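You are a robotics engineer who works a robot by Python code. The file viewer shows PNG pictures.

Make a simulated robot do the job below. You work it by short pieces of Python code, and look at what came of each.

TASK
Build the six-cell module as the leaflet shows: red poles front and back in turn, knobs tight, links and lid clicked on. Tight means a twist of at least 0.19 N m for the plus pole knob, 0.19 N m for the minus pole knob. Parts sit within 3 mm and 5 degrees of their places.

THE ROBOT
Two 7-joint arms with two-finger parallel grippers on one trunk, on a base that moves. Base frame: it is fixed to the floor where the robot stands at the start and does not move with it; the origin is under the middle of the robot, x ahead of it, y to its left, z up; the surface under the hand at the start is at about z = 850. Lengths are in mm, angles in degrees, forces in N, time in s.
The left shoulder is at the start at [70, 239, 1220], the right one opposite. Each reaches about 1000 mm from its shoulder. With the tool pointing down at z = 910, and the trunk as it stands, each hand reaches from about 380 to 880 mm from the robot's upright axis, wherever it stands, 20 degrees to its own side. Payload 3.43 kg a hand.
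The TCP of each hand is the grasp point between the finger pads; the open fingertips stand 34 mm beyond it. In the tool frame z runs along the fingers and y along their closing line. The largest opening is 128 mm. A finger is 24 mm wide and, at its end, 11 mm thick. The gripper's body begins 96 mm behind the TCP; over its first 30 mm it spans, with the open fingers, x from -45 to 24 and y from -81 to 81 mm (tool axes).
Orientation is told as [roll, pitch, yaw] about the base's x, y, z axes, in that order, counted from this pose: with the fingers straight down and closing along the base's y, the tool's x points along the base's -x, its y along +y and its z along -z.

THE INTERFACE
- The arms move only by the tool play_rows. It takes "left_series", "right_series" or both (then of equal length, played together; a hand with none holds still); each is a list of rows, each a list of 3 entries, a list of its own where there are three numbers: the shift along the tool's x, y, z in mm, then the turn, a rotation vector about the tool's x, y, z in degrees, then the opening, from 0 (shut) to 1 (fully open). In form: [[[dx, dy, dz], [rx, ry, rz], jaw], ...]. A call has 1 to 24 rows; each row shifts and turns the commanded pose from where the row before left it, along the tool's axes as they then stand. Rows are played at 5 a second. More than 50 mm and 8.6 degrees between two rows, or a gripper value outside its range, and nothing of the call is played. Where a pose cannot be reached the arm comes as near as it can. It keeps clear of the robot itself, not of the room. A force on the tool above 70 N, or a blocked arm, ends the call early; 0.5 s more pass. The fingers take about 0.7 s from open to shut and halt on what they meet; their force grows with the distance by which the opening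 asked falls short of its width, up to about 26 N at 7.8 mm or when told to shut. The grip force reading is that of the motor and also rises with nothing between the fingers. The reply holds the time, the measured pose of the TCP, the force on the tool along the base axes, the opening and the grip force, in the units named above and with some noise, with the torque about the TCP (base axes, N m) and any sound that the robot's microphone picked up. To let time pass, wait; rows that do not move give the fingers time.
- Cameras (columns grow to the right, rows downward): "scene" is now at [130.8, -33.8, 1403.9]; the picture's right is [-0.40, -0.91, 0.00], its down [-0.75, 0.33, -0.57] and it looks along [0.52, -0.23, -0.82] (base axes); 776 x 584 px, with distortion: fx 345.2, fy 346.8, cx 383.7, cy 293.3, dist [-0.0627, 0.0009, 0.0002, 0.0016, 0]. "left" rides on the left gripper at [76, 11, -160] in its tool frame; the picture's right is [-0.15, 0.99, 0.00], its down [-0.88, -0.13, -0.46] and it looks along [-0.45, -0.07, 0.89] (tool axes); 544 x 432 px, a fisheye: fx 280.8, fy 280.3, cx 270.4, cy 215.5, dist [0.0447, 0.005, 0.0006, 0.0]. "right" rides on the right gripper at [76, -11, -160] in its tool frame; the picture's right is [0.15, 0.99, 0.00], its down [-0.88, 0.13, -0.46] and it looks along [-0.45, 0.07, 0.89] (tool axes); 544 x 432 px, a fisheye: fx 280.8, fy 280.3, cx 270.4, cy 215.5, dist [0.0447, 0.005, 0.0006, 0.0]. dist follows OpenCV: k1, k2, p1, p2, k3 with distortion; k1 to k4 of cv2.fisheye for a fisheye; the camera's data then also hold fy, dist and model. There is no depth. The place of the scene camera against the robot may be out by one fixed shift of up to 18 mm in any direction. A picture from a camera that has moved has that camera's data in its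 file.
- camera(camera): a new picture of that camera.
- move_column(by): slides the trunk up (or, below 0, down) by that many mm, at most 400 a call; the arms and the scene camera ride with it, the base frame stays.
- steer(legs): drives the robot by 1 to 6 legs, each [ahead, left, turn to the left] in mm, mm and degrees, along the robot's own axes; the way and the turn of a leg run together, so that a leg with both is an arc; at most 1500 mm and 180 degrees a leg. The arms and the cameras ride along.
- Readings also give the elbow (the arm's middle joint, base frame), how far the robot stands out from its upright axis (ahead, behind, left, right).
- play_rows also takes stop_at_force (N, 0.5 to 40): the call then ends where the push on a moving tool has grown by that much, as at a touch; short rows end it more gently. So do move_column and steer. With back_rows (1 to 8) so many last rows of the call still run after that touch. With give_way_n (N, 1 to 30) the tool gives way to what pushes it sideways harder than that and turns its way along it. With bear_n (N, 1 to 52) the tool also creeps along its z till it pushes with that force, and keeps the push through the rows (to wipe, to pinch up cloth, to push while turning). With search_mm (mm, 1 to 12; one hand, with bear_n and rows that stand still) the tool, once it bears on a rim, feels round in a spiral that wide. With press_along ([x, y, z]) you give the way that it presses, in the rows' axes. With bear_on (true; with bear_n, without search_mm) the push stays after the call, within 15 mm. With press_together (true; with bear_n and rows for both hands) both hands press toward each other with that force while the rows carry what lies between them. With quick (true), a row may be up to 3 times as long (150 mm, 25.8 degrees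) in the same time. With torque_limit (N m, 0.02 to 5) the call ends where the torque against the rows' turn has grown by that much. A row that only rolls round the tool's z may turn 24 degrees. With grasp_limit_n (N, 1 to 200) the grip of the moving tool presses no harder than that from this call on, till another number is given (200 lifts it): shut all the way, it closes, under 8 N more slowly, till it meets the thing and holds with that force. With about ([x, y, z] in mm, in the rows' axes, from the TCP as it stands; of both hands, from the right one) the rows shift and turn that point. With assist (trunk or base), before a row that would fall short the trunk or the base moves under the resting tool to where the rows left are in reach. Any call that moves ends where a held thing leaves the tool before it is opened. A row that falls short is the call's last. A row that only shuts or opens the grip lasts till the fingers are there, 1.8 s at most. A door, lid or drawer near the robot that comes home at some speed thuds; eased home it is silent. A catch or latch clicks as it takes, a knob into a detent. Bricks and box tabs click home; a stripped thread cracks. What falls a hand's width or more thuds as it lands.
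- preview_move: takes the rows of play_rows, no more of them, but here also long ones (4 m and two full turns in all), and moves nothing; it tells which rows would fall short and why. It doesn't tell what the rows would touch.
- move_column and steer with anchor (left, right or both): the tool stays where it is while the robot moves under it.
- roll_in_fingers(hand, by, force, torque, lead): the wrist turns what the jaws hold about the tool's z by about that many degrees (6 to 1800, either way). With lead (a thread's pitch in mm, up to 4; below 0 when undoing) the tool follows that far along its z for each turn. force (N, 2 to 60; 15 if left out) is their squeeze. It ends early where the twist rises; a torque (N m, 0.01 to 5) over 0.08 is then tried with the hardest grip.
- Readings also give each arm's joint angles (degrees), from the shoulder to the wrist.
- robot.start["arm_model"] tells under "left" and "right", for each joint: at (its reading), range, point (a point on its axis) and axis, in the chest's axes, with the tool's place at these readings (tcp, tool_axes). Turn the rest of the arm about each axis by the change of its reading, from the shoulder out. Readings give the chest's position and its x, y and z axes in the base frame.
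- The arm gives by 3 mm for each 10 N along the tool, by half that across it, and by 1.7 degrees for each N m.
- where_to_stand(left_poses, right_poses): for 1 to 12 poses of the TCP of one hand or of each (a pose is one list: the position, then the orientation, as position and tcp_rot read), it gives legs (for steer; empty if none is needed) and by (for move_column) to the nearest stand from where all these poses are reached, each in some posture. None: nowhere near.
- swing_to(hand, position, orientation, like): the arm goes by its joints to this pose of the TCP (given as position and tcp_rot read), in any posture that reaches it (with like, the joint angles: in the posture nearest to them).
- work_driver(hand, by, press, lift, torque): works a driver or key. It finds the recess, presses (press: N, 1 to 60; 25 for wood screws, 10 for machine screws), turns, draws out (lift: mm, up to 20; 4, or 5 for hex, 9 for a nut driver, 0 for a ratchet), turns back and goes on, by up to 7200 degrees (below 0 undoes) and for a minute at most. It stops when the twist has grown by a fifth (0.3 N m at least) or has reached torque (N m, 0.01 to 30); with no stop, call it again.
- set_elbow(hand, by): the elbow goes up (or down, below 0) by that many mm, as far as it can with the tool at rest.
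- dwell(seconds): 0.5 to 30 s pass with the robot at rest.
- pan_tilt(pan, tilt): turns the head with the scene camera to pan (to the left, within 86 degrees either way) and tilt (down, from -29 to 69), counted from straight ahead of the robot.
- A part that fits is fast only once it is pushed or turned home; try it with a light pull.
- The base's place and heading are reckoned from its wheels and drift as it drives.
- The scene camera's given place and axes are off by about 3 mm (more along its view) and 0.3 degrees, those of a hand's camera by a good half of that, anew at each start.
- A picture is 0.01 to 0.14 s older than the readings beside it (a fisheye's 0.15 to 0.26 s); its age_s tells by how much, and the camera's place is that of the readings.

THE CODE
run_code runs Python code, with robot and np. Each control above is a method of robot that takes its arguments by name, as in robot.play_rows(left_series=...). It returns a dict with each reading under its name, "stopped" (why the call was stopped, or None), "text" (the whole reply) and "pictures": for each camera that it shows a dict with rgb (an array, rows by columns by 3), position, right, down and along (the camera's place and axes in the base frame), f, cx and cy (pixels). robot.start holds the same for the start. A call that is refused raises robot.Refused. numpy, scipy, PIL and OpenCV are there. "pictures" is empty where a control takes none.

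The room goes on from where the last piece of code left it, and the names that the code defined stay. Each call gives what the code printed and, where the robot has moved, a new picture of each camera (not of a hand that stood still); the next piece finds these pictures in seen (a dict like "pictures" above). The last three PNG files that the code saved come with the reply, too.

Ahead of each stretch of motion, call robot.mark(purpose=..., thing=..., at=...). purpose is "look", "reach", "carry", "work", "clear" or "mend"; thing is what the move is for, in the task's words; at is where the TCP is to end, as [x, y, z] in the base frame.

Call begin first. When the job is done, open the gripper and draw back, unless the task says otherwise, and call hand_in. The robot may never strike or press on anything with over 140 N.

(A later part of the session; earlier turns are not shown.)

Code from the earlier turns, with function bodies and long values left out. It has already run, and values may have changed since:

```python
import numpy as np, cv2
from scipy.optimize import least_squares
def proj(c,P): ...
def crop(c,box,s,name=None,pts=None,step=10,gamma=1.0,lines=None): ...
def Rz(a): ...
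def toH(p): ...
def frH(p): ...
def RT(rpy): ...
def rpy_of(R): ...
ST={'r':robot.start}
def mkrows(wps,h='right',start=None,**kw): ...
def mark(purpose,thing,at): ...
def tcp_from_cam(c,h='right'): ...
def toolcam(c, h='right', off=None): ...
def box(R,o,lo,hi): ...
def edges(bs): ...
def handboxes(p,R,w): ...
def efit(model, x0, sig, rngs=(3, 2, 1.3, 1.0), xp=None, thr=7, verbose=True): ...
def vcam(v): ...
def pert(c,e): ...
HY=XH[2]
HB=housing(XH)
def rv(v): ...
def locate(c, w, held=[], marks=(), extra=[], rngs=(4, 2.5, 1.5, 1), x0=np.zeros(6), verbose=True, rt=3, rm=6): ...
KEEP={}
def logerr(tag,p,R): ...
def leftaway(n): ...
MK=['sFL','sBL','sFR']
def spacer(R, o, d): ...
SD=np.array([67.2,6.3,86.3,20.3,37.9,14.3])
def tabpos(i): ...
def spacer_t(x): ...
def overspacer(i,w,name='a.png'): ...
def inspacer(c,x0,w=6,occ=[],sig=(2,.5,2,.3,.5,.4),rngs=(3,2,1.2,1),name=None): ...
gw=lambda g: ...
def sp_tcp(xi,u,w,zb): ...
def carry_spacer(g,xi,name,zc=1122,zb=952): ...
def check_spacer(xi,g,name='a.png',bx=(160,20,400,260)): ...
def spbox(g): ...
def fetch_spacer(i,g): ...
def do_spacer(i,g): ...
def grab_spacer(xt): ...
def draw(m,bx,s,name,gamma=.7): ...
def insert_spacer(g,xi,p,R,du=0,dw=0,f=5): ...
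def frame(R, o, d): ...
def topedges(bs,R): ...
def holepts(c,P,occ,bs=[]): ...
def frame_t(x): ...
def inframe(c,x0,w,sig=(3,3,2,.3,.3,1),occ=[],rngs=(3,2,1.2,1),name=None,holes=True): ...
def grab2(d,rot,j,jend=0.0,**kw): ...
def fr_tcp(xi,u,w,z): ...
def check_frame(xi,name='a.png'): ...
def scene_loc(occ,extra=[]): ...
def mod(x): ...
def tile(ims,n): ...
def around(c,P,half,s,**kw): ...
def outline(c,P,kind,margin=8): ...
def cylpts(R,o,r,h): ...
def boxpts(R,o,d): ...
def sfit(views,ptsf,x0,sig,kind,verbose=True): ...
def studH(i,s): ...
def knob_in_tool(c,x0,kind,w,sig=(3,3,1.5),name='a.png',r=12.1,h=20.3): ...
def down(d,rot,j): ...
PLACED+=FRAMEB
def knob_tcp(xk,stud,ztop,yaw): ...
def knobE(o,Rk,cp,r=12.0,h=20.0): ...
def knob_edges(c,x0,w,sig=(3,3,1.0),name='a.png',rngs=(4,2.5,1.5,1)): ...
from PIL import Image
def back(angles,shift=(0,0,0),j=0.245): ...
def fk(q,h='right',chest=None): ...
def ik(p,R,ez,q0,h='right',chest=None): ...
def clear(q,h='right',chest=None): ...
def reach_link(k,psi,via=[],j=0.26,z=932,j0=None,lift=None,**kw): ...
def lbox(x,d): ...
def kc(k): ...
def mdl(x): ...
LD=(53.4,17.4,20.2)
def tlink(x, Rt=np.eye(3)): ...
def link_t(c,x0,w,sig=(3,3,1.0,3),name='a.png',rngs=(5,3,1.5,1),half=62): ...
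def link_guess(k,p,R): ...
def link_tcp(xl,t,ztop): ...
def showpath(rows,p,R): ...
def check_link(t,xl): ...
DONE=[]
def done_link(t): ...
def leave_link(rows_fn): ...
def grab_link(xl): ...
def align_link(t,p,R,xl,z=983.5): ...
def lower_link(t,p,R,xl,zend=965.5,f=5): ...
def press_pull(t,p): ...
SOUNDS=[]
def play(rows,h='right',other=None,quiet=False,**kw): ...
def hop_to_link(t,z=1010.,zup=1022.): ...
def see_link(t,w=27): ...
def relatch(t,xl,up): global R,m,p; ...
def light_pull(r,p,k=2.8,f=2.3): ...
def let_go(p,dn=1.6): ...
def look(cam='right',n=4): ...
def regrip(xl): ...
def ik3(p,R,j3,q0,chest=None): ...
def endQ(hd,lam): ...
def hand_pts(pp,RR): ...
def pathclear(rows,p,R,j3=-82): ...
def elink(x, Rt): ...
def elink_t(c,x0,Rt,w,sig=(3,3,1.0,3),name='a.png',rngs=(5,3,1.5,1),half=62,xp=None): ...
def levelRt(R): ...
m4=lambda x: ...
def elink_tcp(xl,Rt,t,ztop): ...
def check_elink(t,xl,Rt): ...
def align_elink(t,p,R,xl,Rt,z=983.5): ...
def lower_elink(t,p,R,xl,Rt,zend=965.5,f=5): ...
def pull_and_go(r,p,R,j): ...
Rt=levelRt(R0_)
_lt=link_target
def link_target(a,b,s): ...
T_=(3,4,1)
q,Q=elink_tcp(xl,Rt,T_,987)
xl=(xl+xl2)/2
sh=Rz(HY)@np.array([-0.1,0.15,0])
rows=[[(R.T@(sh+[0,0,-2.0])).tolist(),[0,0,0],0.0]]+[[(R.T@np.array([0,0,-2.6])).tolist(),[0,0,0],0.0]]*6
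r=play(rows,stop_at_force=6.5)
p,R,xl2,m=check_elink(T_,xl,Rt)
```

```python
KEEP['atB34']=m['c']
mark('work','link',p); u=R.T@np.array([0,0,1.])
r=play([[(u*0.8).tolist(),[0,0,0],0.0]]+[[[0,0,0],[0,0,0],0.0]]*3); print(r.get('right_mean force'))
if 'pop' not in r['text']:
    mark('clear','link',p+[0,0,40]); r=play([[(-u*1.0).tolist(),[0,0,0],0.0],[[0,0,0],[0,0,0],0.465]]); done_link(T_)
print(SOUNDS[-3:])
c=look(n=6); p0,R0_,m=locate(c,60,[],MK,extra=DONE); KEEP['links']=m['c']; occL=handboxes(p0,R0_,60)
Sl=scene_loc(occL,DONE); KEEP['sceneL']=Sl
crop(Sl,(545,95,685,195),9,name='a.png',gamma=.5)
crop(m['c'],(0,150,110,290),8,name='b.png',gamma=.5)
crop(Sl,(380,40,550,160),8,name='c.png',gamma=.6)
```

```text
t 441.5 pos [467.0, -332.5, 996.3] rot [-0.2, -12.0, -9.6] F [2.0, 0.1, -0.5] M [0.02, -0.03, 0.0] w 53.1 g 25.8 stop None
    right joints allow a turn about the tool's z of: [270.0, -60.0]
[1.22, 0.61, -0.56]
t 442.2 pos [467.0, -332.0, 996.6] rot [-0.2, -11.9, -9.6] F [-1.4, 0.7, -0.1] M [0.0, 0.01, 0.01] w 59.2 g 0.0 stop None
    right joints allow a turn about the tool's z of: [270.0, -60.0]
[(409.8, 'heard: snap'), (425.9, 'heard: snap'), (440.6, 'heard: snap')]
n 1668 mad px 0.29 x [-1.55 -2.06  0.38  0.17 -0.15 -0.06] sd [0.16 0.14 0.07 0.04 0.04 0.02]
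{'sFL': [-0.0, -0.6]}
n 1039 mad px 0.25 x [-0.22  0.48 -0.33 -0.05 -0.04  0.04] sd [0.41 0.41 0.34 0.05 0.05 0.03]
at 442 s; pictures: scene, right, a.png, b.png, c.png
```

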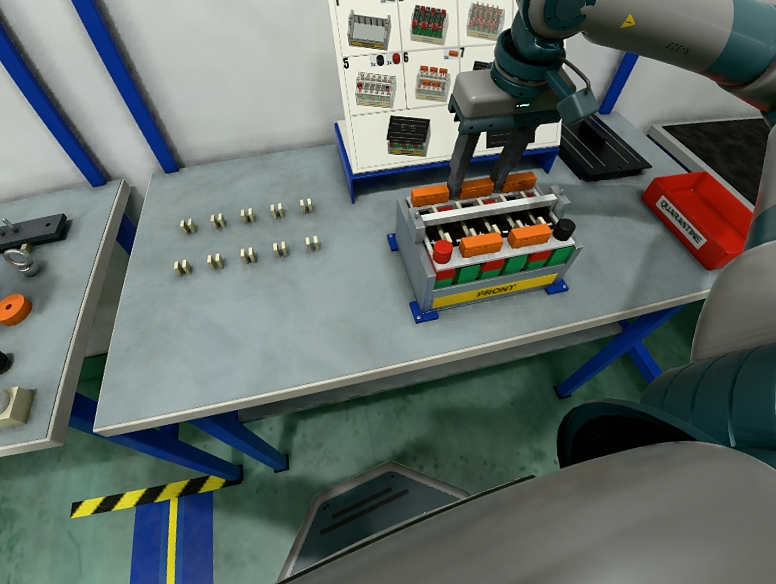

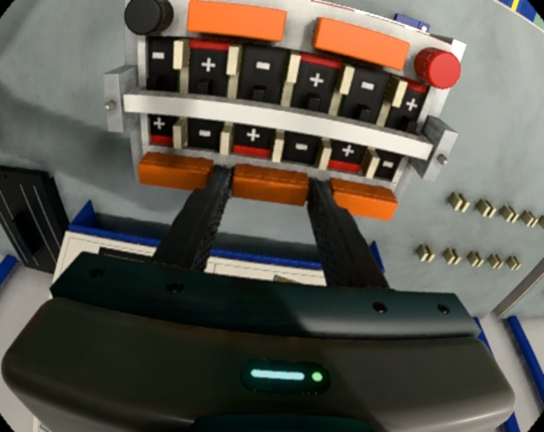

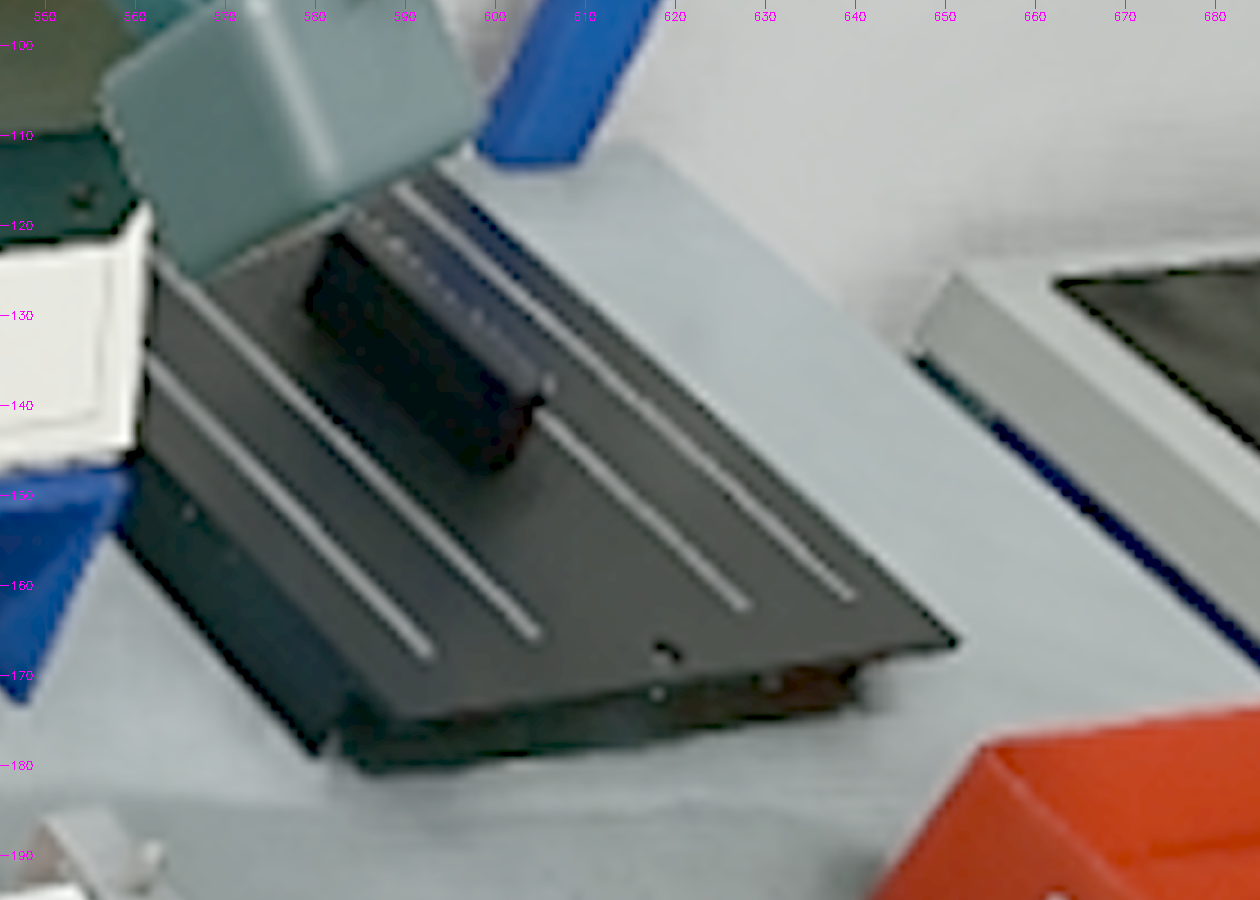

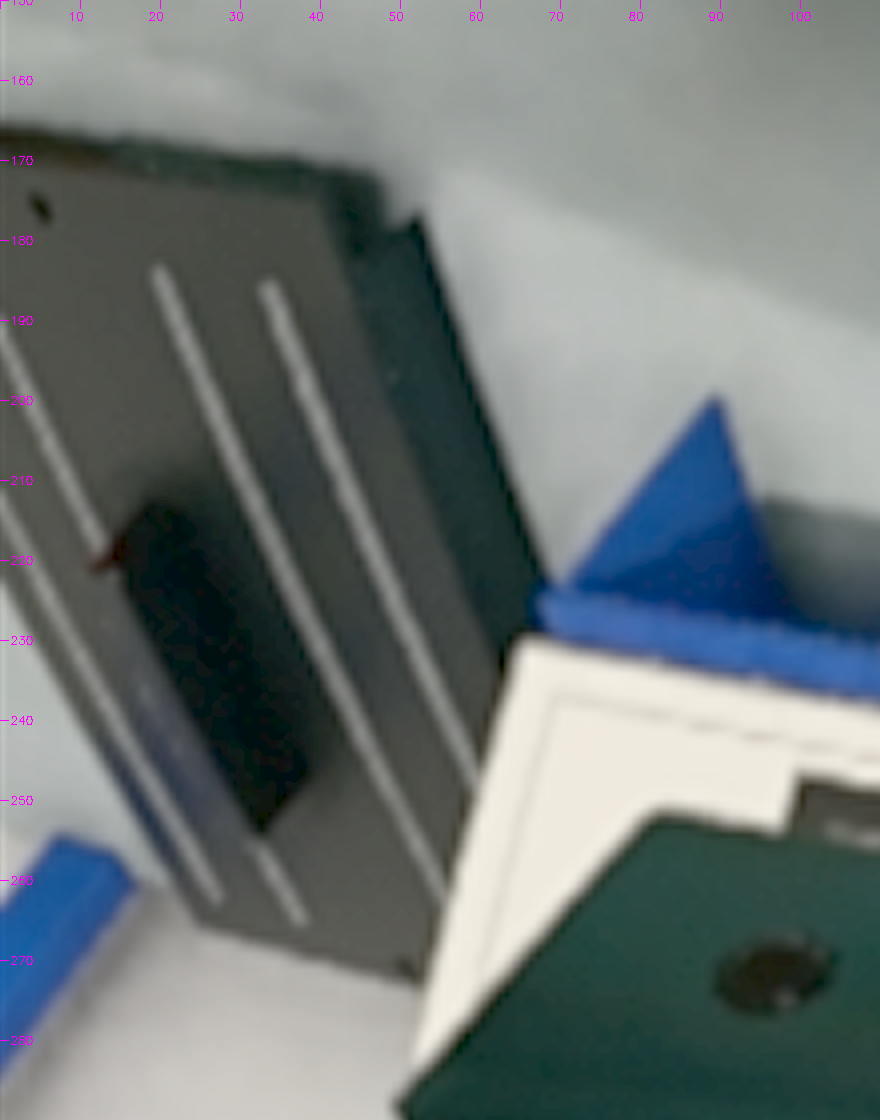

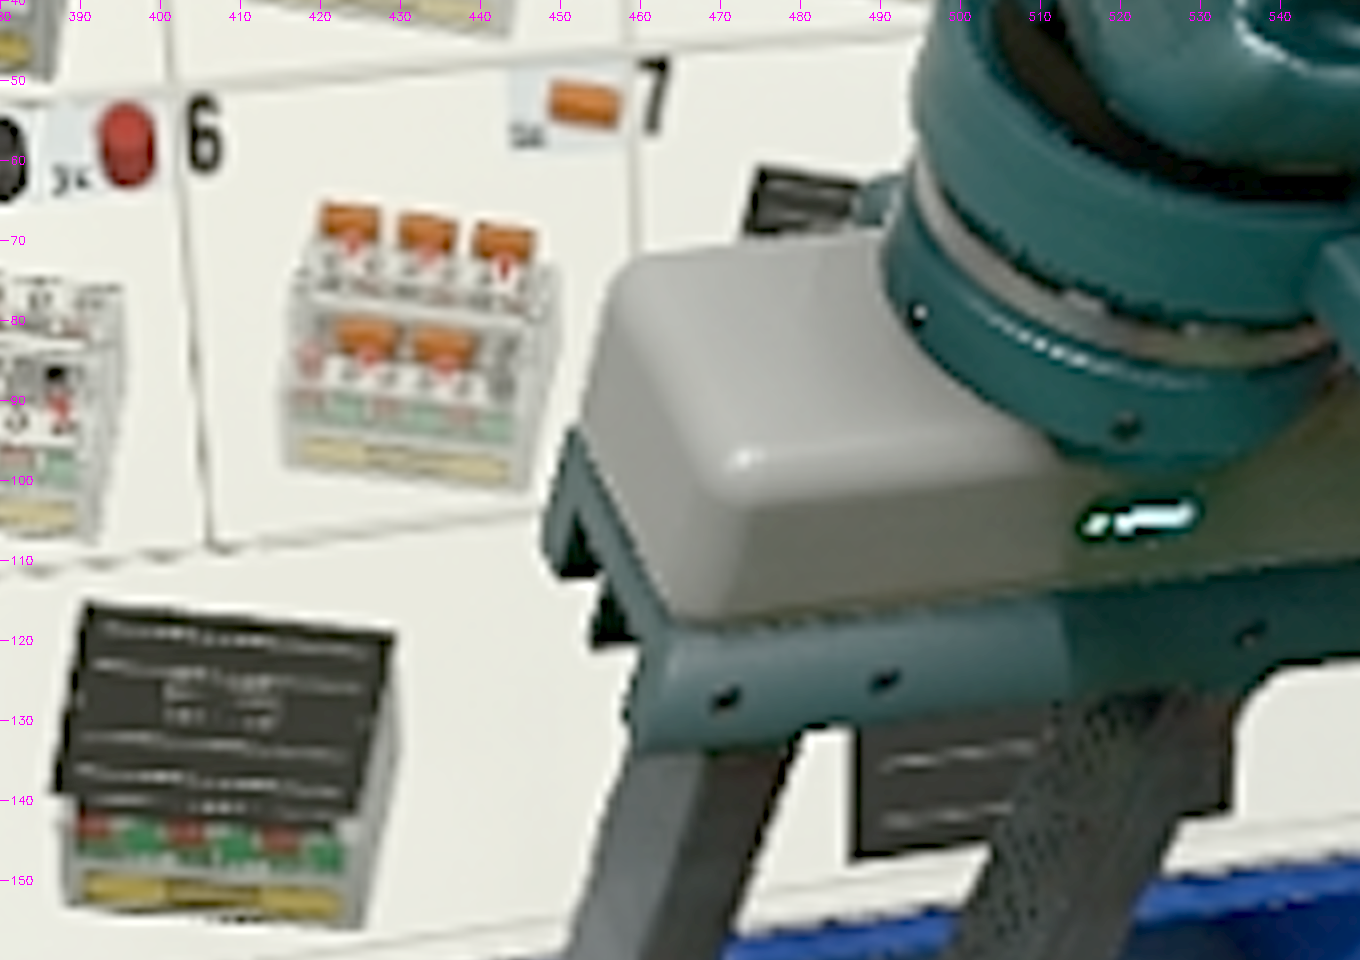

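```python
vs=[(KEEP['links'],occL),(KEEP['overB12'],[]),(KEEP['overB56'],[])]
others=[b for i,b in enumerate(PLACED) if not 6<=i<21]
res=[]
for g,w0 in enumerate((72,36,0,-36,-72)):
    def f(x): return spacer(Rz(HY+x[3]),frH([x[0],x[1],x[2]]),SD)
    x=efit(lambda x:[dict(c=c_,bs=f(x),occ=o_+others+DONE+HB) for c_,o_ in vs[:2]],[0,w0-(1 if w0==-36 else 0),941.6,0],[1.5,2,1.5,1],(3,2,1.2,1),verbose=False); res.append(x); print('spacer',w0,x.round(2))
for t in ((2,3,-1),(4,5,-1),(1,2,1),(3,4,1),(5,6,1)):
    cen_,hd=_lt(*t)
    f=lambda x:[lbox(np.r_[frH(x[:3]),x[3]],LD)]
    x=efit(lambda x:[dict(c=c_,bs=f(x),occ=o_+PLACED) for c_,o_ in [(KEEP['links'],occL),(Sl,occL)]],[cen_[0],cen_[1],969,79.65],[1.5,1.5,2,1.5],(3,2,1.2,1),verbose=False); print('link',t,x.round(2))
pts=[frH([0,s*110.7,z]) for s in (-1,1) for z in (973,978)]
crop(KEEP['links'],(90,0,480,240),3,name='a.png',pts=np.array(pts),gamma=.8)
for k in KEEP:
    cc=kc(k); print(k,proj(cc,[600,-730,880]).round(0),end='; ')
```

```text
spacer 72 [ -0.87  72.22 941.76   0.15]
spacer 36 [ -0.63  34.87 942.01   0.04]
spacer 0 [ -0.96   0.6  942.24   0.11]
spacer -36 [ -0.14 -36.99 941.78   0.  ]
spacer -72 [ -0.68 -71.9  941.45   0.16]
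link (2, 3, -1) [-54.94  35.81 969.31  79.15]
link (4, 5, -1) [-54.77 -36.14 969.54  79.45]
link (1, 2, 1) [ 55.12  71.82 968.83  78.71]
link (3, 4, 1) [ 54.73  -0.35 969.18  80.45]
link (5, 6, 1) [ 54.76 -71.93 969.13  79.4 ]
overC [340. 436.]; atC [340. 444.]; overA [-118.  138.]; atA [-127.  141.]; in4 [377. 375.]; overD [348. 445.]; atD [351. 452.]; hover5 [ 73. 274.]; in5 [ 52. 296.]; overF [ 33. 221.]; atF [ 23. 229.]; sp4_11 [-79. 176.]; sp3_12 [-90. 173.]; sp2_13 [-99. 172.]; sp1_14 [-105.  168.]; sp0_15 [-118.  170.]; sp5 [ 57. 285.]; atframe [493. 308.]; overKR [233. 441.]; blackdone [561. 166.]; overL3 [627. 173.]; overB56 [360. 342.]; atB56 [363. 348.]; overB12 [ 15. 221.]; atB12 [ 10. 229.]; overB34 [ 39. 226.]; atB34 [ 33. 231.]; links [ 34. 231.]; sceneL [585. 139.];
at 442 s; pictures: a.png
```

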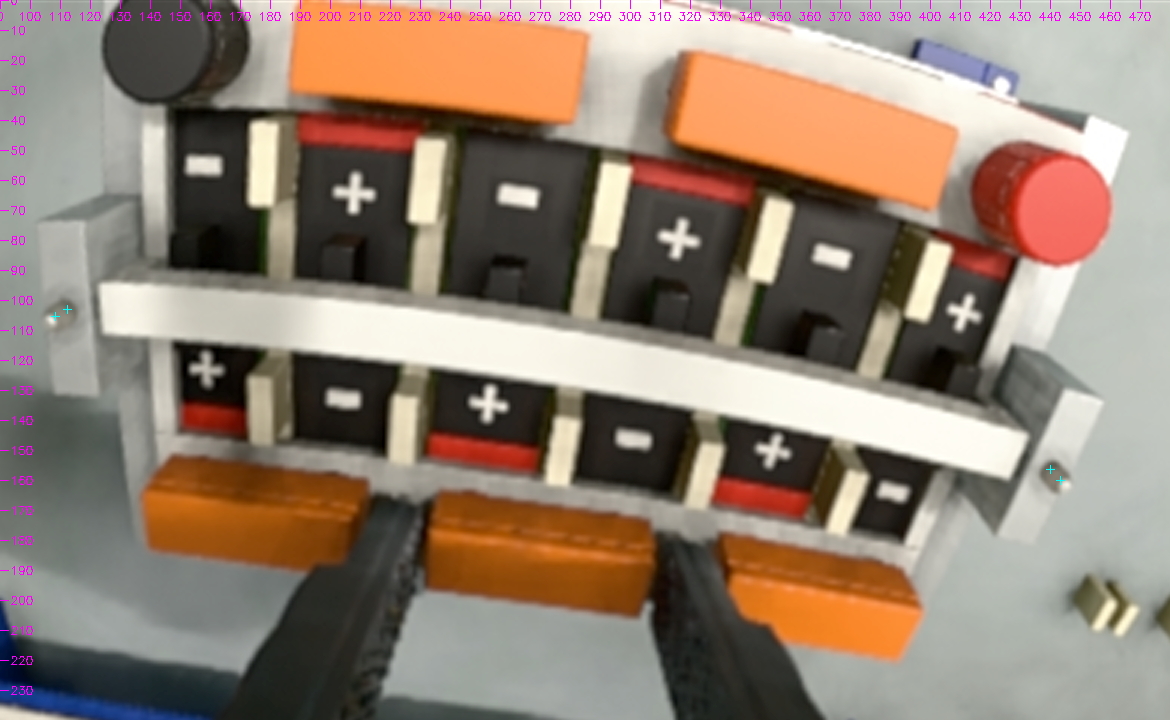

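```python
crop(kc('hover5'),(0,190,130,340),7,name='a.png',gamma=.5)
crop(kc('atframe'),(410,200,544,380),6,name='b.png',gamma=.5)
S0c=vcam('S0'); print(S0c['position'],proj(S0c,[600,-730,880]))
u=proj(S0c,[600,-730,880]).round().astype(int)
crop(S0c,(u[0]-45,u[1]-45,u[0]+80,u[1]+55),10,name='c.png',gamma=.5)
```

```text
[ 138.96599937  -34.93700171 1406.50471016] [566.55592307 176.59478804]
at 442 s; pictures: a.png, b.png, c.png
```

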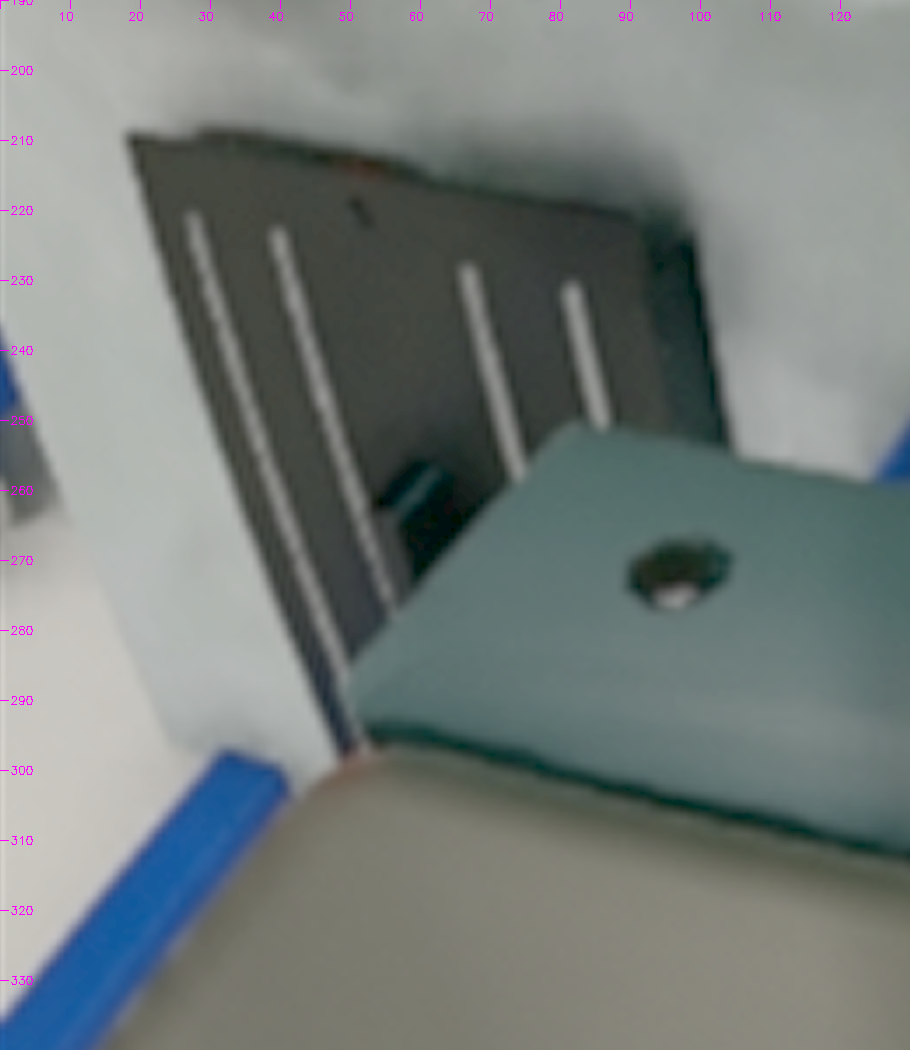

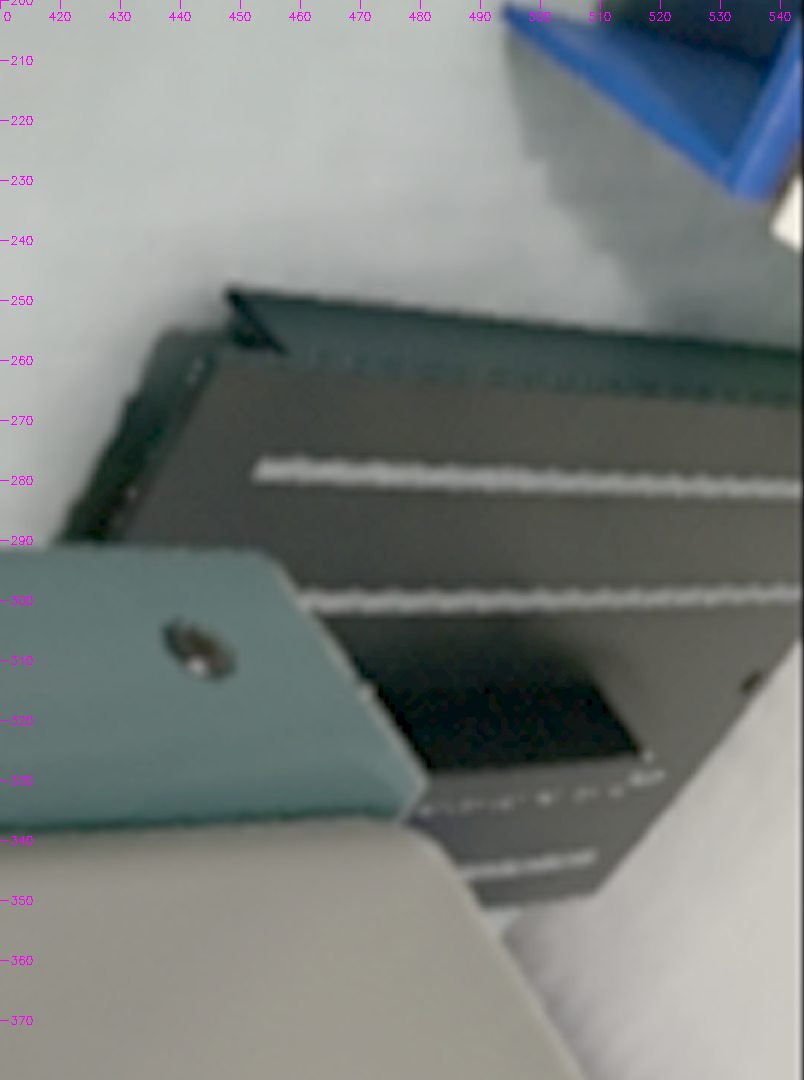

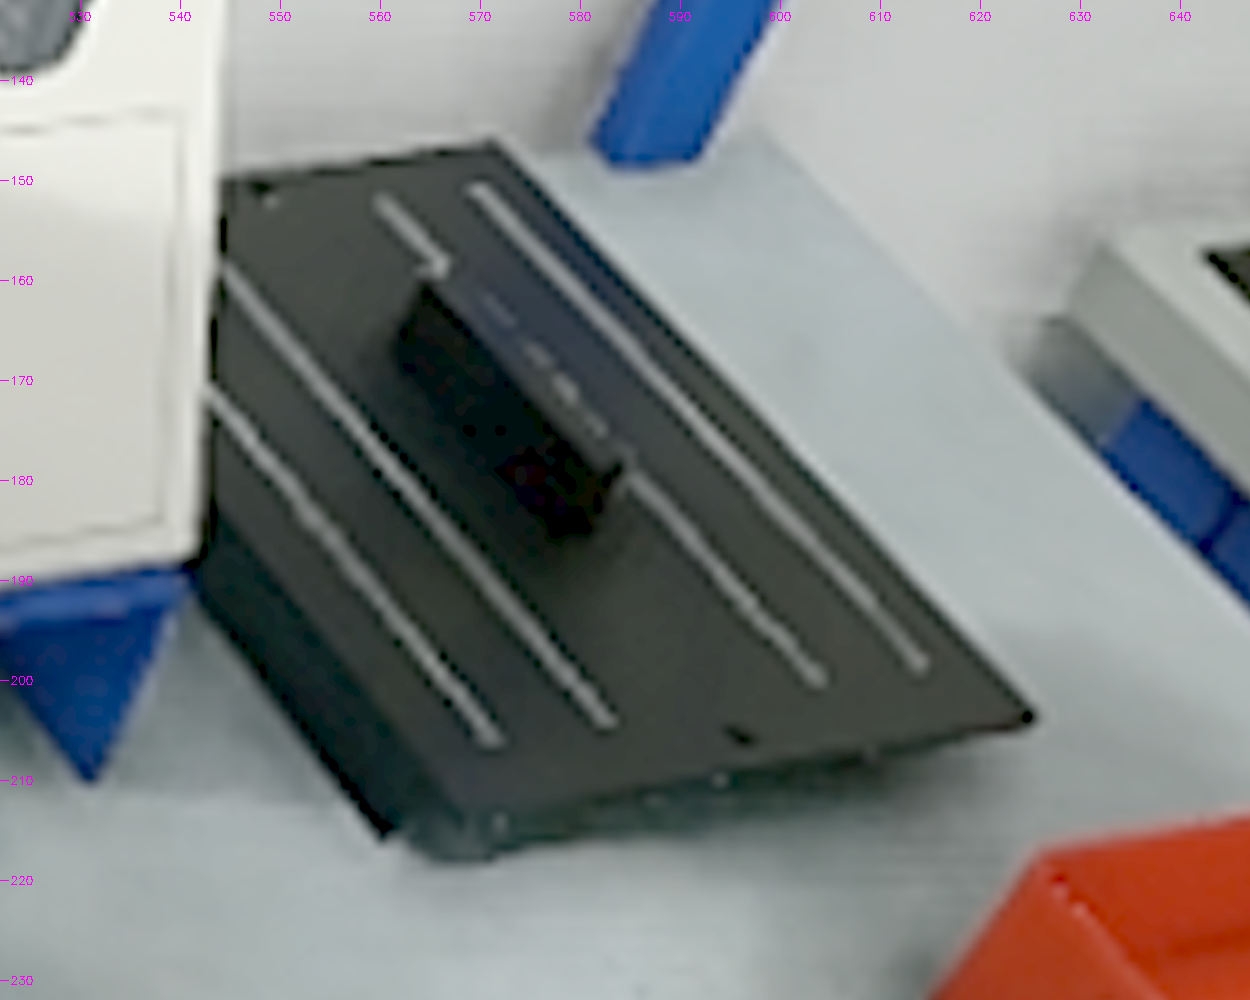

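```python
def U(o,s,X): return np.array(o)+np.array(X)/s-0.5
cams={'S':(Sl,(545,95),9),'0':(S0c,(u[0]-45,u[1]-45),10),'h':(kc('hover5'),(0,190),7),'l':(KEEP['links'],(0,150),8),'f':(kc('atframe'),(410,200),6)}
F={'n1':{'S':(432,657),'0':(497,742),'h':(570,283),'l':(267,281),'f':(254,470)},
'n2':{'S':(537,636),'0':(611,722),'h':(466,264),'l':(158,266)},
'n3':{'S':(747,607),'0':(822,683),'h':(277,229)},
'n4':{'S':(852,598),'0':(924,667),'h':(191,213)},
'hn':{'S':(667,653),'0':(740,736),'h':(361,212),'l':(40,208)},
'cnr':{'S':(960,641),'0':(1035,717),'h':(127,134)},
'cfr':{'0':(495,143),'l':(200,922),'f':(597,892)},
'hf':{'0':(262,189),'l':(408,968),'f':(752,683)},
'f4':{'0':(473,187),'l':(220,902),'f':(596,856)},
'f3':{'0':(378,200),'l':(304,923)},
'hand_far_left':{'S':(338,230),'0':(428,282),'l':(260,835),'f':(645,755)},
'hand_near_left':{'S':(530,400),'0':(610,468),'l':(120,565),'h':(392,510)},
'skirt_bot':{'S':(315,755),'0':(385,838),'l':(418,212),'f':(228,287),'h':(693,235)}}
LP={}
for k,o in F.items():
    ob=[(cams[v][0],U(cams[v][1],cams[v][2],X)) for v,X in o.items()]
    s_=least_squares(lambda P:np.concatenate([proj(c_,P)-uv for c_,uv in ob]),[600,-730,880.]); LP[k]=s_.x
    print(k,toH(s_.x).round(1),'res',np.abs(s_.fun).max().round(1))
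```

```text
n1 [ 157.7 -327.1  876.6] res 1.0
n2 [ 156.7 -355.2  877.4] res 0.9
n3 [ 153.8 -409.3  881.6] res 1.0
n4 [ 154.2 -439.5  880.7] res 1.0
hn [ 148.4 -386.3  875.5] res 0.8
cnr [ 135.7 -457.4  879.4] res 0.7
cfr [ 368.3 -455.5  879.1] res 0.9
hf [ 364.2 -382.3  877.6] res 1.0
f4 [ 355.2 -441.2  878. ] res 1.0
f3 [ 343.8 -400.8  884.6] res 0.5
hand_far_left [ 293.4 -378.5  899.2] res 1.0
hand_near_left [ 220.4 -385.6  894.5] res 0.8
skirt_bot [ 155.4 -306.8  853.2] res 0.9
at 442 s; pictures: none, as the robot has not moved
```

```python
def lidboxes(R,o,d):
    # o: middle of the plate's top; x along its length; d: half length, half width, thickness, skirt half length, depth, fin half length, half width, height, line offsets, line half length, half width
    a,b,t,sa,sh,fa,fb,fh,l1,l2,la,lw=d
    bs=[box(R,o,(-a,-b,-t),(a,b,0)),box(R,o,(-fa,-fb,0),(fa,fb,fh))]
    for s in (-1,1):
        bs+=[box(R,o,(-sa,s*(b-3),-sh),(sa,s*b,-t))]
        for l in (l1,l2): bs+=[box(R,o,(-la,s*l-lw,0),(la,s*l+lw,0.05))]
    return bs
def lidE(R,o,d):
    a,b,t,sa,sh,fa,fb,fh,l1,l2,la,lw=d; bs=lidboxes(R,o,d)
    E=list(edges([bs[1]]))
    S=lambda A,B:E.append([o+R@np.array(A,float),o+R@np.array(B,float)])
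    for s in (-1,1):
        S((-a,s*b,0),(a,s*b,0)); S((s*a,-b,0),(s*a,b,0)); S((-sa,s*b,-sh),(sa,s*b,-sh))
        for l in (l1,l2):
            for e in (-lw,lw): S((-la,s*l+e,.1),(la,s*l+e,.1))
    return np.array(E)
lv={'S':(Sl,occL),'0':(S0c,[]),'h':KEEP['hover5'],'l':(KEEP['links'],occL),'f':KEEP['atframe']}
BB=[box(Rz(HY)@rv([0,26.2,0]),frH([199,0,910]),(0,-258,-6),(6,165,300)),box(Rz(HY),frH([0,0,0]),(190,-268,848),(400,175,905))]
ptl={'n1':lambda d:(-d[10],d[9],0),'n2':lambda d:(-d[10],d[8],0),'n3':lambda d:(-d[10],-d[8],0),'n4':lambda d:(-d[10],-d[9],0),'f4':lambda d:(d[10],-d[9],0),'f3':lambda d:(d[10],-d[8],0),'hn':lambda d:(-110.7,0,-1),'hf':lambda d:(110.7,0,-1),'cnr':lambda d:(-d[0],-d[1],0),'cfr':lambda d:(d[0],-d[1],0),'skirt_bot':lambda d:(-d[3],d[1],-d[4])}
def lm(x):
    R_=Rz(HY+x[3]); o=frH(x[:3]); d=x[4:16]; out=[]
    for i,(k,(c_,oc)) in enumerate(lv.items()):
        ks=[n for n in ptl if k in F[n]]
        P=np.array([o+R_@np.array(ptl[n](d),float) for n in ks]); uv=np.array([np.array(cams[k][1])+np.array(F[n][k])/cams[k][2] for n in ks])
        bs=lidboxes(R_,o,d)
        out.append(dict(c=pert(c_,np.r_[0,0,0,x[16+3*i:19+3*i]]),bs=[bs[0],bs[1],bs[2],bs[5]],E=lidE(R_,o,d),occ=list(oc)+BB,pts=(P,uv,0.8)))
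    return out
x0=np.r_[253,-383,878,0.6, 116.5,74.5,5,103,30,36,7,21,27.5,56,100,1.5,np.zeros(15)]
xL=efit(lm,x0,[4,4,3,2, 2,2,.5,3,2,3,2,3,2,2,3,.5]+[.12]*15,(3,2,1.3,1),thr=4)
ms=lm(xL); ims=[]
for mm,bx in zip(ms,[(545,95,665,195),(522,135,642,235),(0,195,120,295),(0,165,120,265)]):
    L_=[e for e in mm['E']]
    ims.append(crop(mm['c'],bx,6,gamma=.5,pts=np.concatenate([[a+(b-a)*t for t in (0,1)] for a,b in L_])))
Image.fromarray(np.concatenate([np.concatenate(ims[:2],1),np.concatenate(ims[2:4],1)],0)).save('a.png')
```

```text
n 858 mad px 0.15 x [ 258.39 -386.22  876.49    0.44  118.58   78.      5.     99.02   27.12   36.01    6.46   23.66   29.62   59.41   99.39    2.14   -0.13    0.01   -0.03
   -0.16   -0.04   -0.01    0.09    0.01    0.13    0.04    0.08    0.04   -0.01    0.13    0.06] sd [1.01 0.87 0.89 0.12 0.49 0.31 0.5  0.92 0.42 0.6  0.32 0.34 0.14 0.19 0.56 0.07 0.06 0.05 0.08 0.06 0.04 0.08 0.09 0.06 0.1  0.09 0.06 0.09 0.09 0.09 0.09]
at 442 s; pictures: a.png
```

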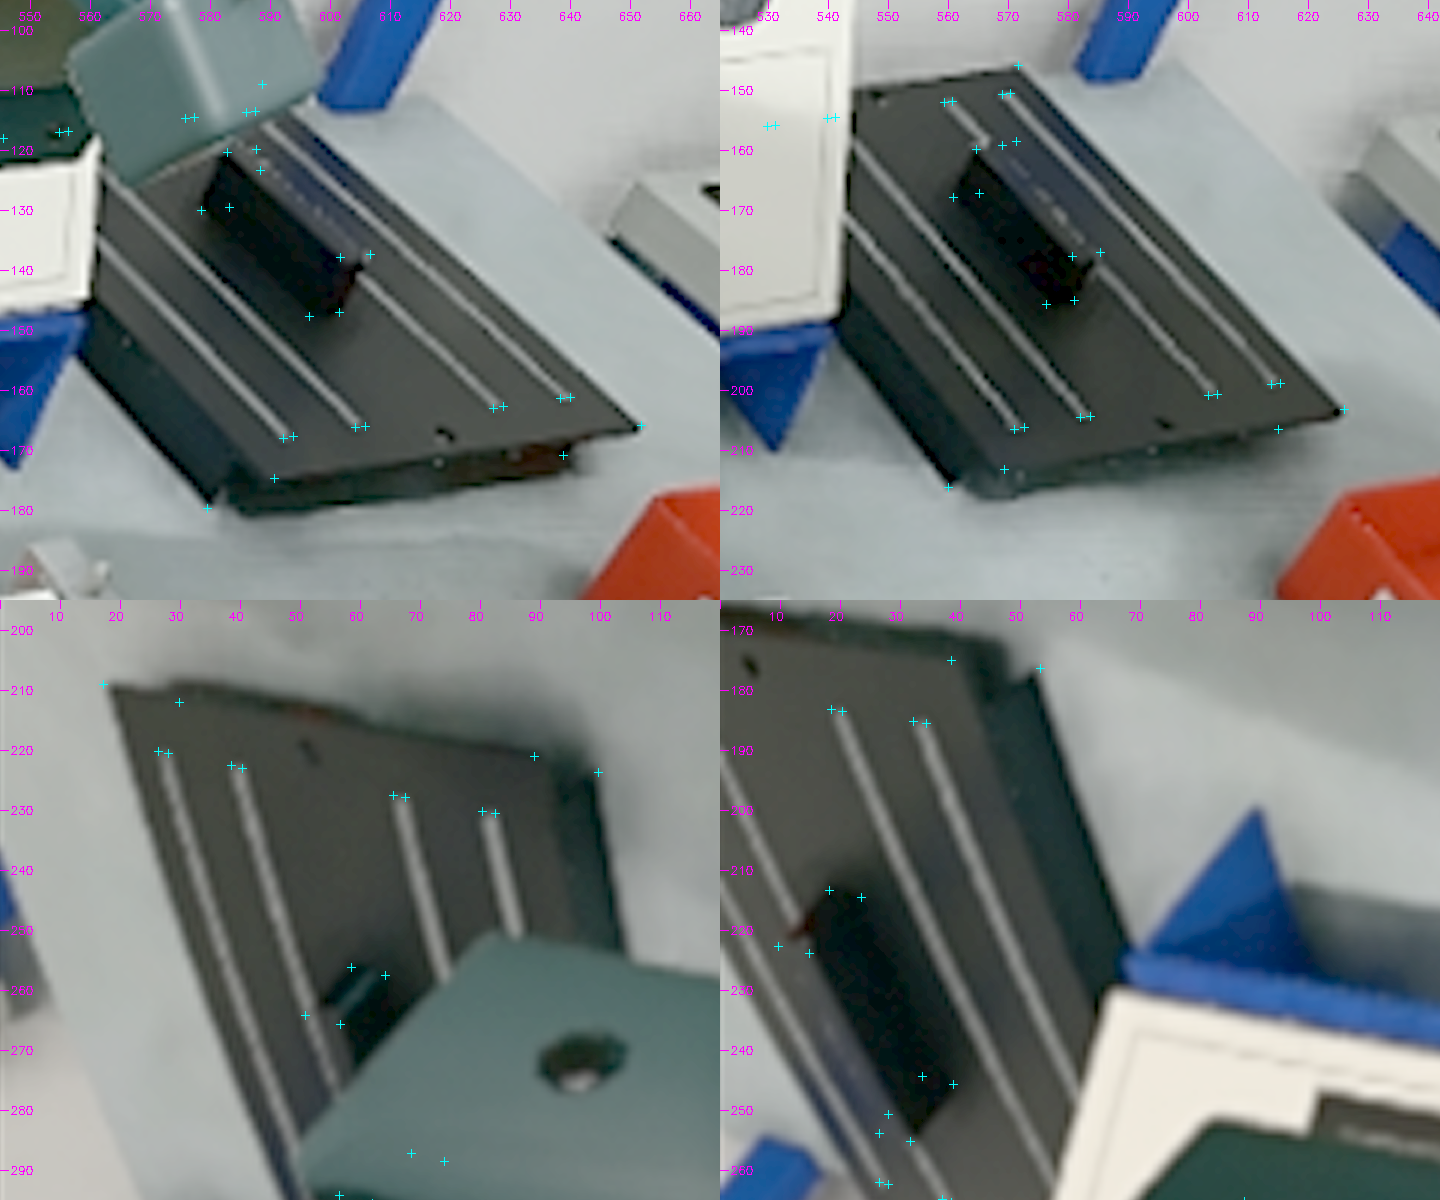

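```python
lc=frH([257.5,-385.5,876.5]); Ql=RT([0,0,HY+0.45])
hv=lc+[0,0,74]
wps=[(p0+[0,0,42],R0_,0.465,18),(frH([95,-345,1020.]),Ql,0.32,120),(frH([245,-385,990.]),Ql,0.27,35),(hv,Ql,0.27,0)]
rows=mkrows(wps,start=(p0,R0_)); pathclear(rows,p0,R0_,-85); print(robot.preview_move(right_series=rows)['text'][:400])
q,e=ik3(hv,Ql,-85,np.array(ST['r']['right_joint angles'])); print(q.round(0))
print(robot.preview_move(right_series=rows+[[[0,0,36],[0,0,0],0.2]])['text'][:400])
```

```text
[  50.   -1. 1007.] [ -0. -12. -10.] 0.47 e 0.0 arm (323, 0, 181, 387) hand 155 [ 66. 132.  97.]
[  50.   -6. 1032.] [ -0. -12. -10.] 0.47 e 0.0 arm (333, 0, 191, 395) hand 165 [ 66. 130.  99.]
[  55.  -42. 1034.] [ -0. -10. -10.] 0.45 e 0.0 arm (325, 0, 188, 416) hand 163 [ 70. 127. 100.]
[  60.  -82. 1032.] [ -0.  -9. -10.] 0.43 e 0.0 arm (315, 0, 182, 437) hand 158 [ 74. 124. 102.]
[  66. -122. 1031.] [ -0.  -8. -10.] 0.41 e 0.0 arm (305, 0, 176, 455) hand 153 [ 78. 121. 103.]
[  71. -161. 1029.] [ -0.  -6. -10.] 0.4 e 0.0 arm (295, 0, 171, 470) hand 148 [ 81. 116. 104.]
[  76. -201. 1027.] [ -0.  -5. -10.] 0.38 e 0.0 arm (284, 0, 165, 482) hand 143 [ 83. 111. 106.]
[  82. -241. 1025.] [ -0.  -4. -10.] 0.36 e 0.0 arm (274, 0, 159, 489) hand 139 [ 84. 106. 107.]
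[  91. -280. 1022.] [ -0.  -2. -10.] 0.34 e 0.0 arm (259, 0, 151, 489) hand 130 [ 85.  99. 109.]
[ 107. -316. 1018.] [ -0.   0. -10.] 0.32 e 0.0 arm (242, 0, 145, 479) hand 116 [ 83.  90. 110.]
[ 133. -346. 1013.] [ -0.   0. -10.] 0.31 e 0.0 arm (227, 0, 139, 464) hand 100 [ 81.  81. 108.]
[ 167. -364. 1006.] [ -0.   0. -10.] 0.3 e 6.7 arm (205, 0, 127, 442) hand 83 [ 77.  73. 106.]
[ 205. -374.  998.] [ -0.   0. -10.] 0.28 e 15.1 arm (178, 0, 115, 421) hand 74 [ 73.  67. 101.]
[ 239. -383.  984.] [ -0.   0. -10.] 0.27 e 21.3 arm (154, 0, 113, 401) hand 61 [70. 61. 96.]
[ 253. -385.  963.] [ -0.   0. -10.] 0.27 e 22.8 arm (138, 0, 110, 390) hand 61 [68. 59. 92.]
[ 257. -386.  950.] [ -0.   0. -10.] 0.27 e 22.9 arm (132, 0, 108, 386) hand 62 [68. 59. 91.]
right hand would fall short: row 12, 13, 14, 15 (row 12: joint 7 at its end (1 is at the shoulder); short by 16.0 mm and 0.0 degrees; another posture of the arm reaches the last pose; with assist the robot looks for a place from which the rows are in reach)
[ 102.   68.  -97.   59.  -93.   91. -172.]
right hand would fall short: row 12, 13, 14, 15 (row 12: joint 7 at its end (1 is at the shoulder); short by 16.0 mm and 0.0 degrees; another posture of the arm reaches the last pose; with assist the robot looks for a place from which the rows are in reach)
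at 442 s; pictures: scene
```

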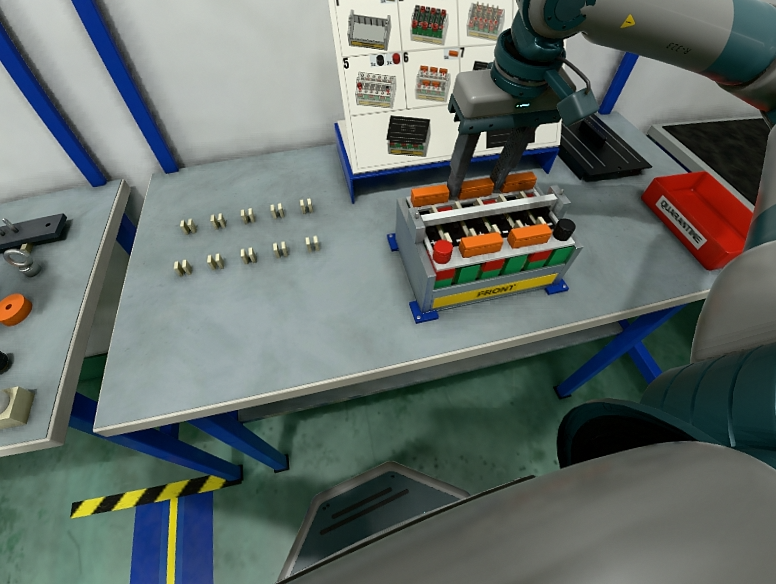

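```python
Ql=RT([0,0,HY+0.45-180])
wps=[(p0+[0,0,42],R0_,0.465,18),(frH([75,-200,1030.]),RT([0,0,-100]),0.38,60),(frH([130,-370,1015.]),RT([0,0,-168]),0.3,70),(frH([247,-385,988.]),Ql,0.27,35),(hv,Ql,0.27,0)]
rows=mkrows(wps,start=(p0,R0_),wmax=8.5); pathclear(rows,p0,R0_,-85); print(len(rows))
print(robot.preview_move(right_series=rows[:24])['text'][:400])
```

```text
[  50.   -1. 1008.] [ -0. -12. -10.] 0.47 e 0.0 arm (323, 0, 181, 387) hand 155 [ 66. 132.  97.]
[  50.   -7. 1033.] [ -0. -12. -10.] 0.47 e 0.0 arm (334, 0, 191, 396) hand 166 [ 66. 130.  99.]
[  52.  -17. 1036.] [  0. -11. -17.] 0.46 e 0.0 arm (331, 0, 191, 400) hand 162 [ 67. 129. 100.]
[  54.  -36. 1035.] [  1. -10. -26.] 0.45 e 0.0 arm (325, 0, 189, 408) hand 154 [ 69. 128. 102.]
[  56.  -54. 1035.] [  2.  -9. -34.] 0.44 e 0.0 arm (319, 0, 186, 416) hand 147 [ 70. 126. 103.]
[  59.  -72. 1034.] [  2.  -8. -42.] 0.43 e 0.0 arm (312, 0, 184, 424) hand 141 [ 72. 124. 104.]
[  61.  -91. 1033.] [  2.  -7. -51.] 0.43 e 0.0 arm (306, 0, 182, 431) hand 134 [ 73. 122. 105.]
[  63. -109. 1033.] [  2.  -5. -59.] 0.42 e 0.0 arm (299, 0, 179, 438) hand 128 [ 75. 120. 106.]
[  66. -127. 1032.] [  2.  -4. -67.] 0.41 e 0.0 arm (293, 0, 177, 445) hand 123 [ 76. 118. 107.]
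[  68. -146. 1032.] [  2.  -3. -76.] 0.4 e 0.0 arm (286, 0, 174, 452) hand 118 [ 78. 116. 108.]
[  71. -164. 1031.] [  1.  -2. -84.] 0.4 e 0.0 arm (280, 0, 171, 457) hand 114 [ 79. 113. 108.]
[  74. -181. 1030.] [  1.  -1. -92.] 0.39 e 0.0 arm (273, 0, 168, 462) hand 110 [ 80. 110. 109.]
[  78. -199. 1029.] [   0.    0. -100.] 0.38 e 0.0 arm (266, 0, 164, 466) hand 106 [ 80. 107. 109.]
[  83. -221. 1028.] [  -0.    0. -109.] 0.37 e 0.0 arm (260, 0, 159, 471) hand 101 [ 81. 105. 110.]
[  89. -243. 1026.] [  -0.    0. -117.] 0.36 e 0.0 arm (254, 0, 153, 474) hand 96 [ 82. 101. 110.]
[  96. -264. 1024.] [  -0.    0. -126.] 0.35 e 0.0 arm (248, 0, 146, 476) hand 95 [ 82.  98. 110.]
[ 102. -285. 1023.] [  -0.    0. -134.] 0.34 e 0.0 arm (242, 0, 142, 477) hand 101 [ 82.  94. 110.]
[ 109. -306. 1021.] [  -0.    0. -142.] 0.33 e 0.0 arm (239, 0, 140, 476) hand 114 [ 82.  91. 110.]
[ 117. -324. 1019.] [  -0.    0. -151.] 0.32 e 0.0 arm (236, 0, 141, 473) hand 129 [ 82.  87. 110.]
[ 126. -340. 1016.] [  -0.    0. -159.] 0.31 e 0.0 arm (232, 0, 141, 468) hand 118 [ 81.  83. 109.]
[ 136. -352. 1014.] [  -0.    0. -167.] 0.3 e 0.0 arm (227, 0, 141, 461) hand 108 [ 80.  79. 109.]
[ 169. -373. 1006.] [  -0.    0. -175.] 0.29 e 0.0 arm (208, 0, 136, 434) hand 97 [ 76.  69. 107.]
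[ 208. -380.  997.] [ -0.   0. 177.] 0.28 e 0.0 arm (182, 0, 126, 397) hand 80 [ 70.  57. 105.]
[ 237. -384.  985.] [ -0.   0. 170.] 0.27 e 0.0 arm (163, 0, 126, 366) hand 63 [ 65.  47. 102.]
[ 253. -385.  963.] [ -0.   0. 170.] 0.27 e 0.0 arm (150, 0, 127, 346) hand 61 [ 62.  42. 100.]
[ 258. -385.  950.] [ -0.   0. 170.] 0.27 e 0.0 arm (145, 0, 128, 340) hand 62 [61. 40. 98.]
26
every row is in reach
at 442 s; pictures: scene
```

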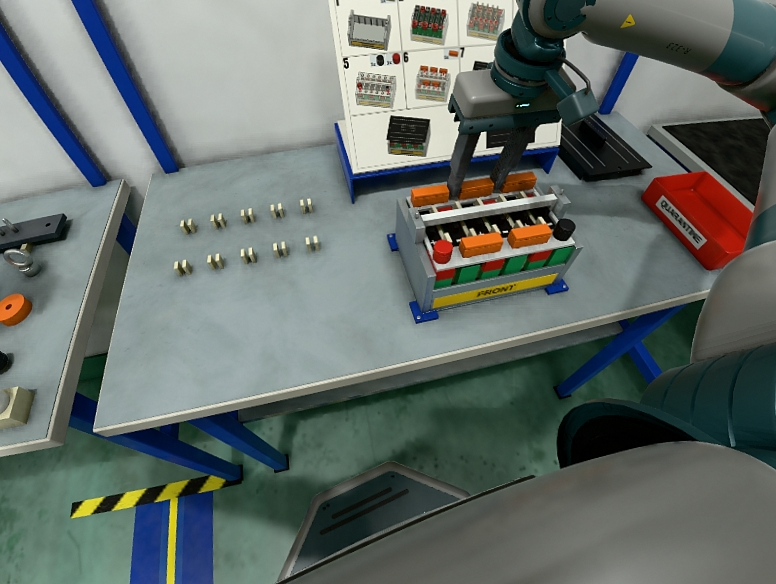

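```python
r=play(rows[:2])
mark('reach','lid',lc+[0,0,38])
r=play(rows[2:]); print(r['right_joint angles'])
c=look(n=6); p,R=tcp_from_cam(c); print(p,toH(p),rpy_of(R))
LIDD=xL[4:16].copy()
ct=toolcam(c); o=R.T@(lc-p); Rl=R.T@Rz(HY+0.45)
crop(ct,(120,0,430,300),4,name='a.png',gamma=.55,lines=[e for e in lidE(Rl,o,LIDD)])
```

```text
t 443.1 pos [466.0, -337.9, 1034.2] rot [-0.2, -12.0, -9.6] F [0.1, -0.3, -0.5] M [-0.01, -0.01, 0.0] w 59.2 g 0.2 stop None
    right joints allow a turn about the tool's z of: [280.0, -60.0]
t 448.8 pos [602.2, -745.7, 951.7] rot [-0.1, -0.1, 170.0] F [0.6, -0.2, -0.1] M [0.0, -0.01, 0.01] w 34.5 g 0.0 stop None
    right joints allow a turn about the tool's z of: [180.0, -160.0]
[98.6, 62.3, -90.7, 42.8, -92.4, 97.6, -9.6]
[ 602.76939226 -747.50317702  952.38612484] [ 257.77304554 -384.15694962  952.38612484] [ -0.00539     -0.0656293  169.93609421]
at 449 s; pictures: scene, right, a.png
```

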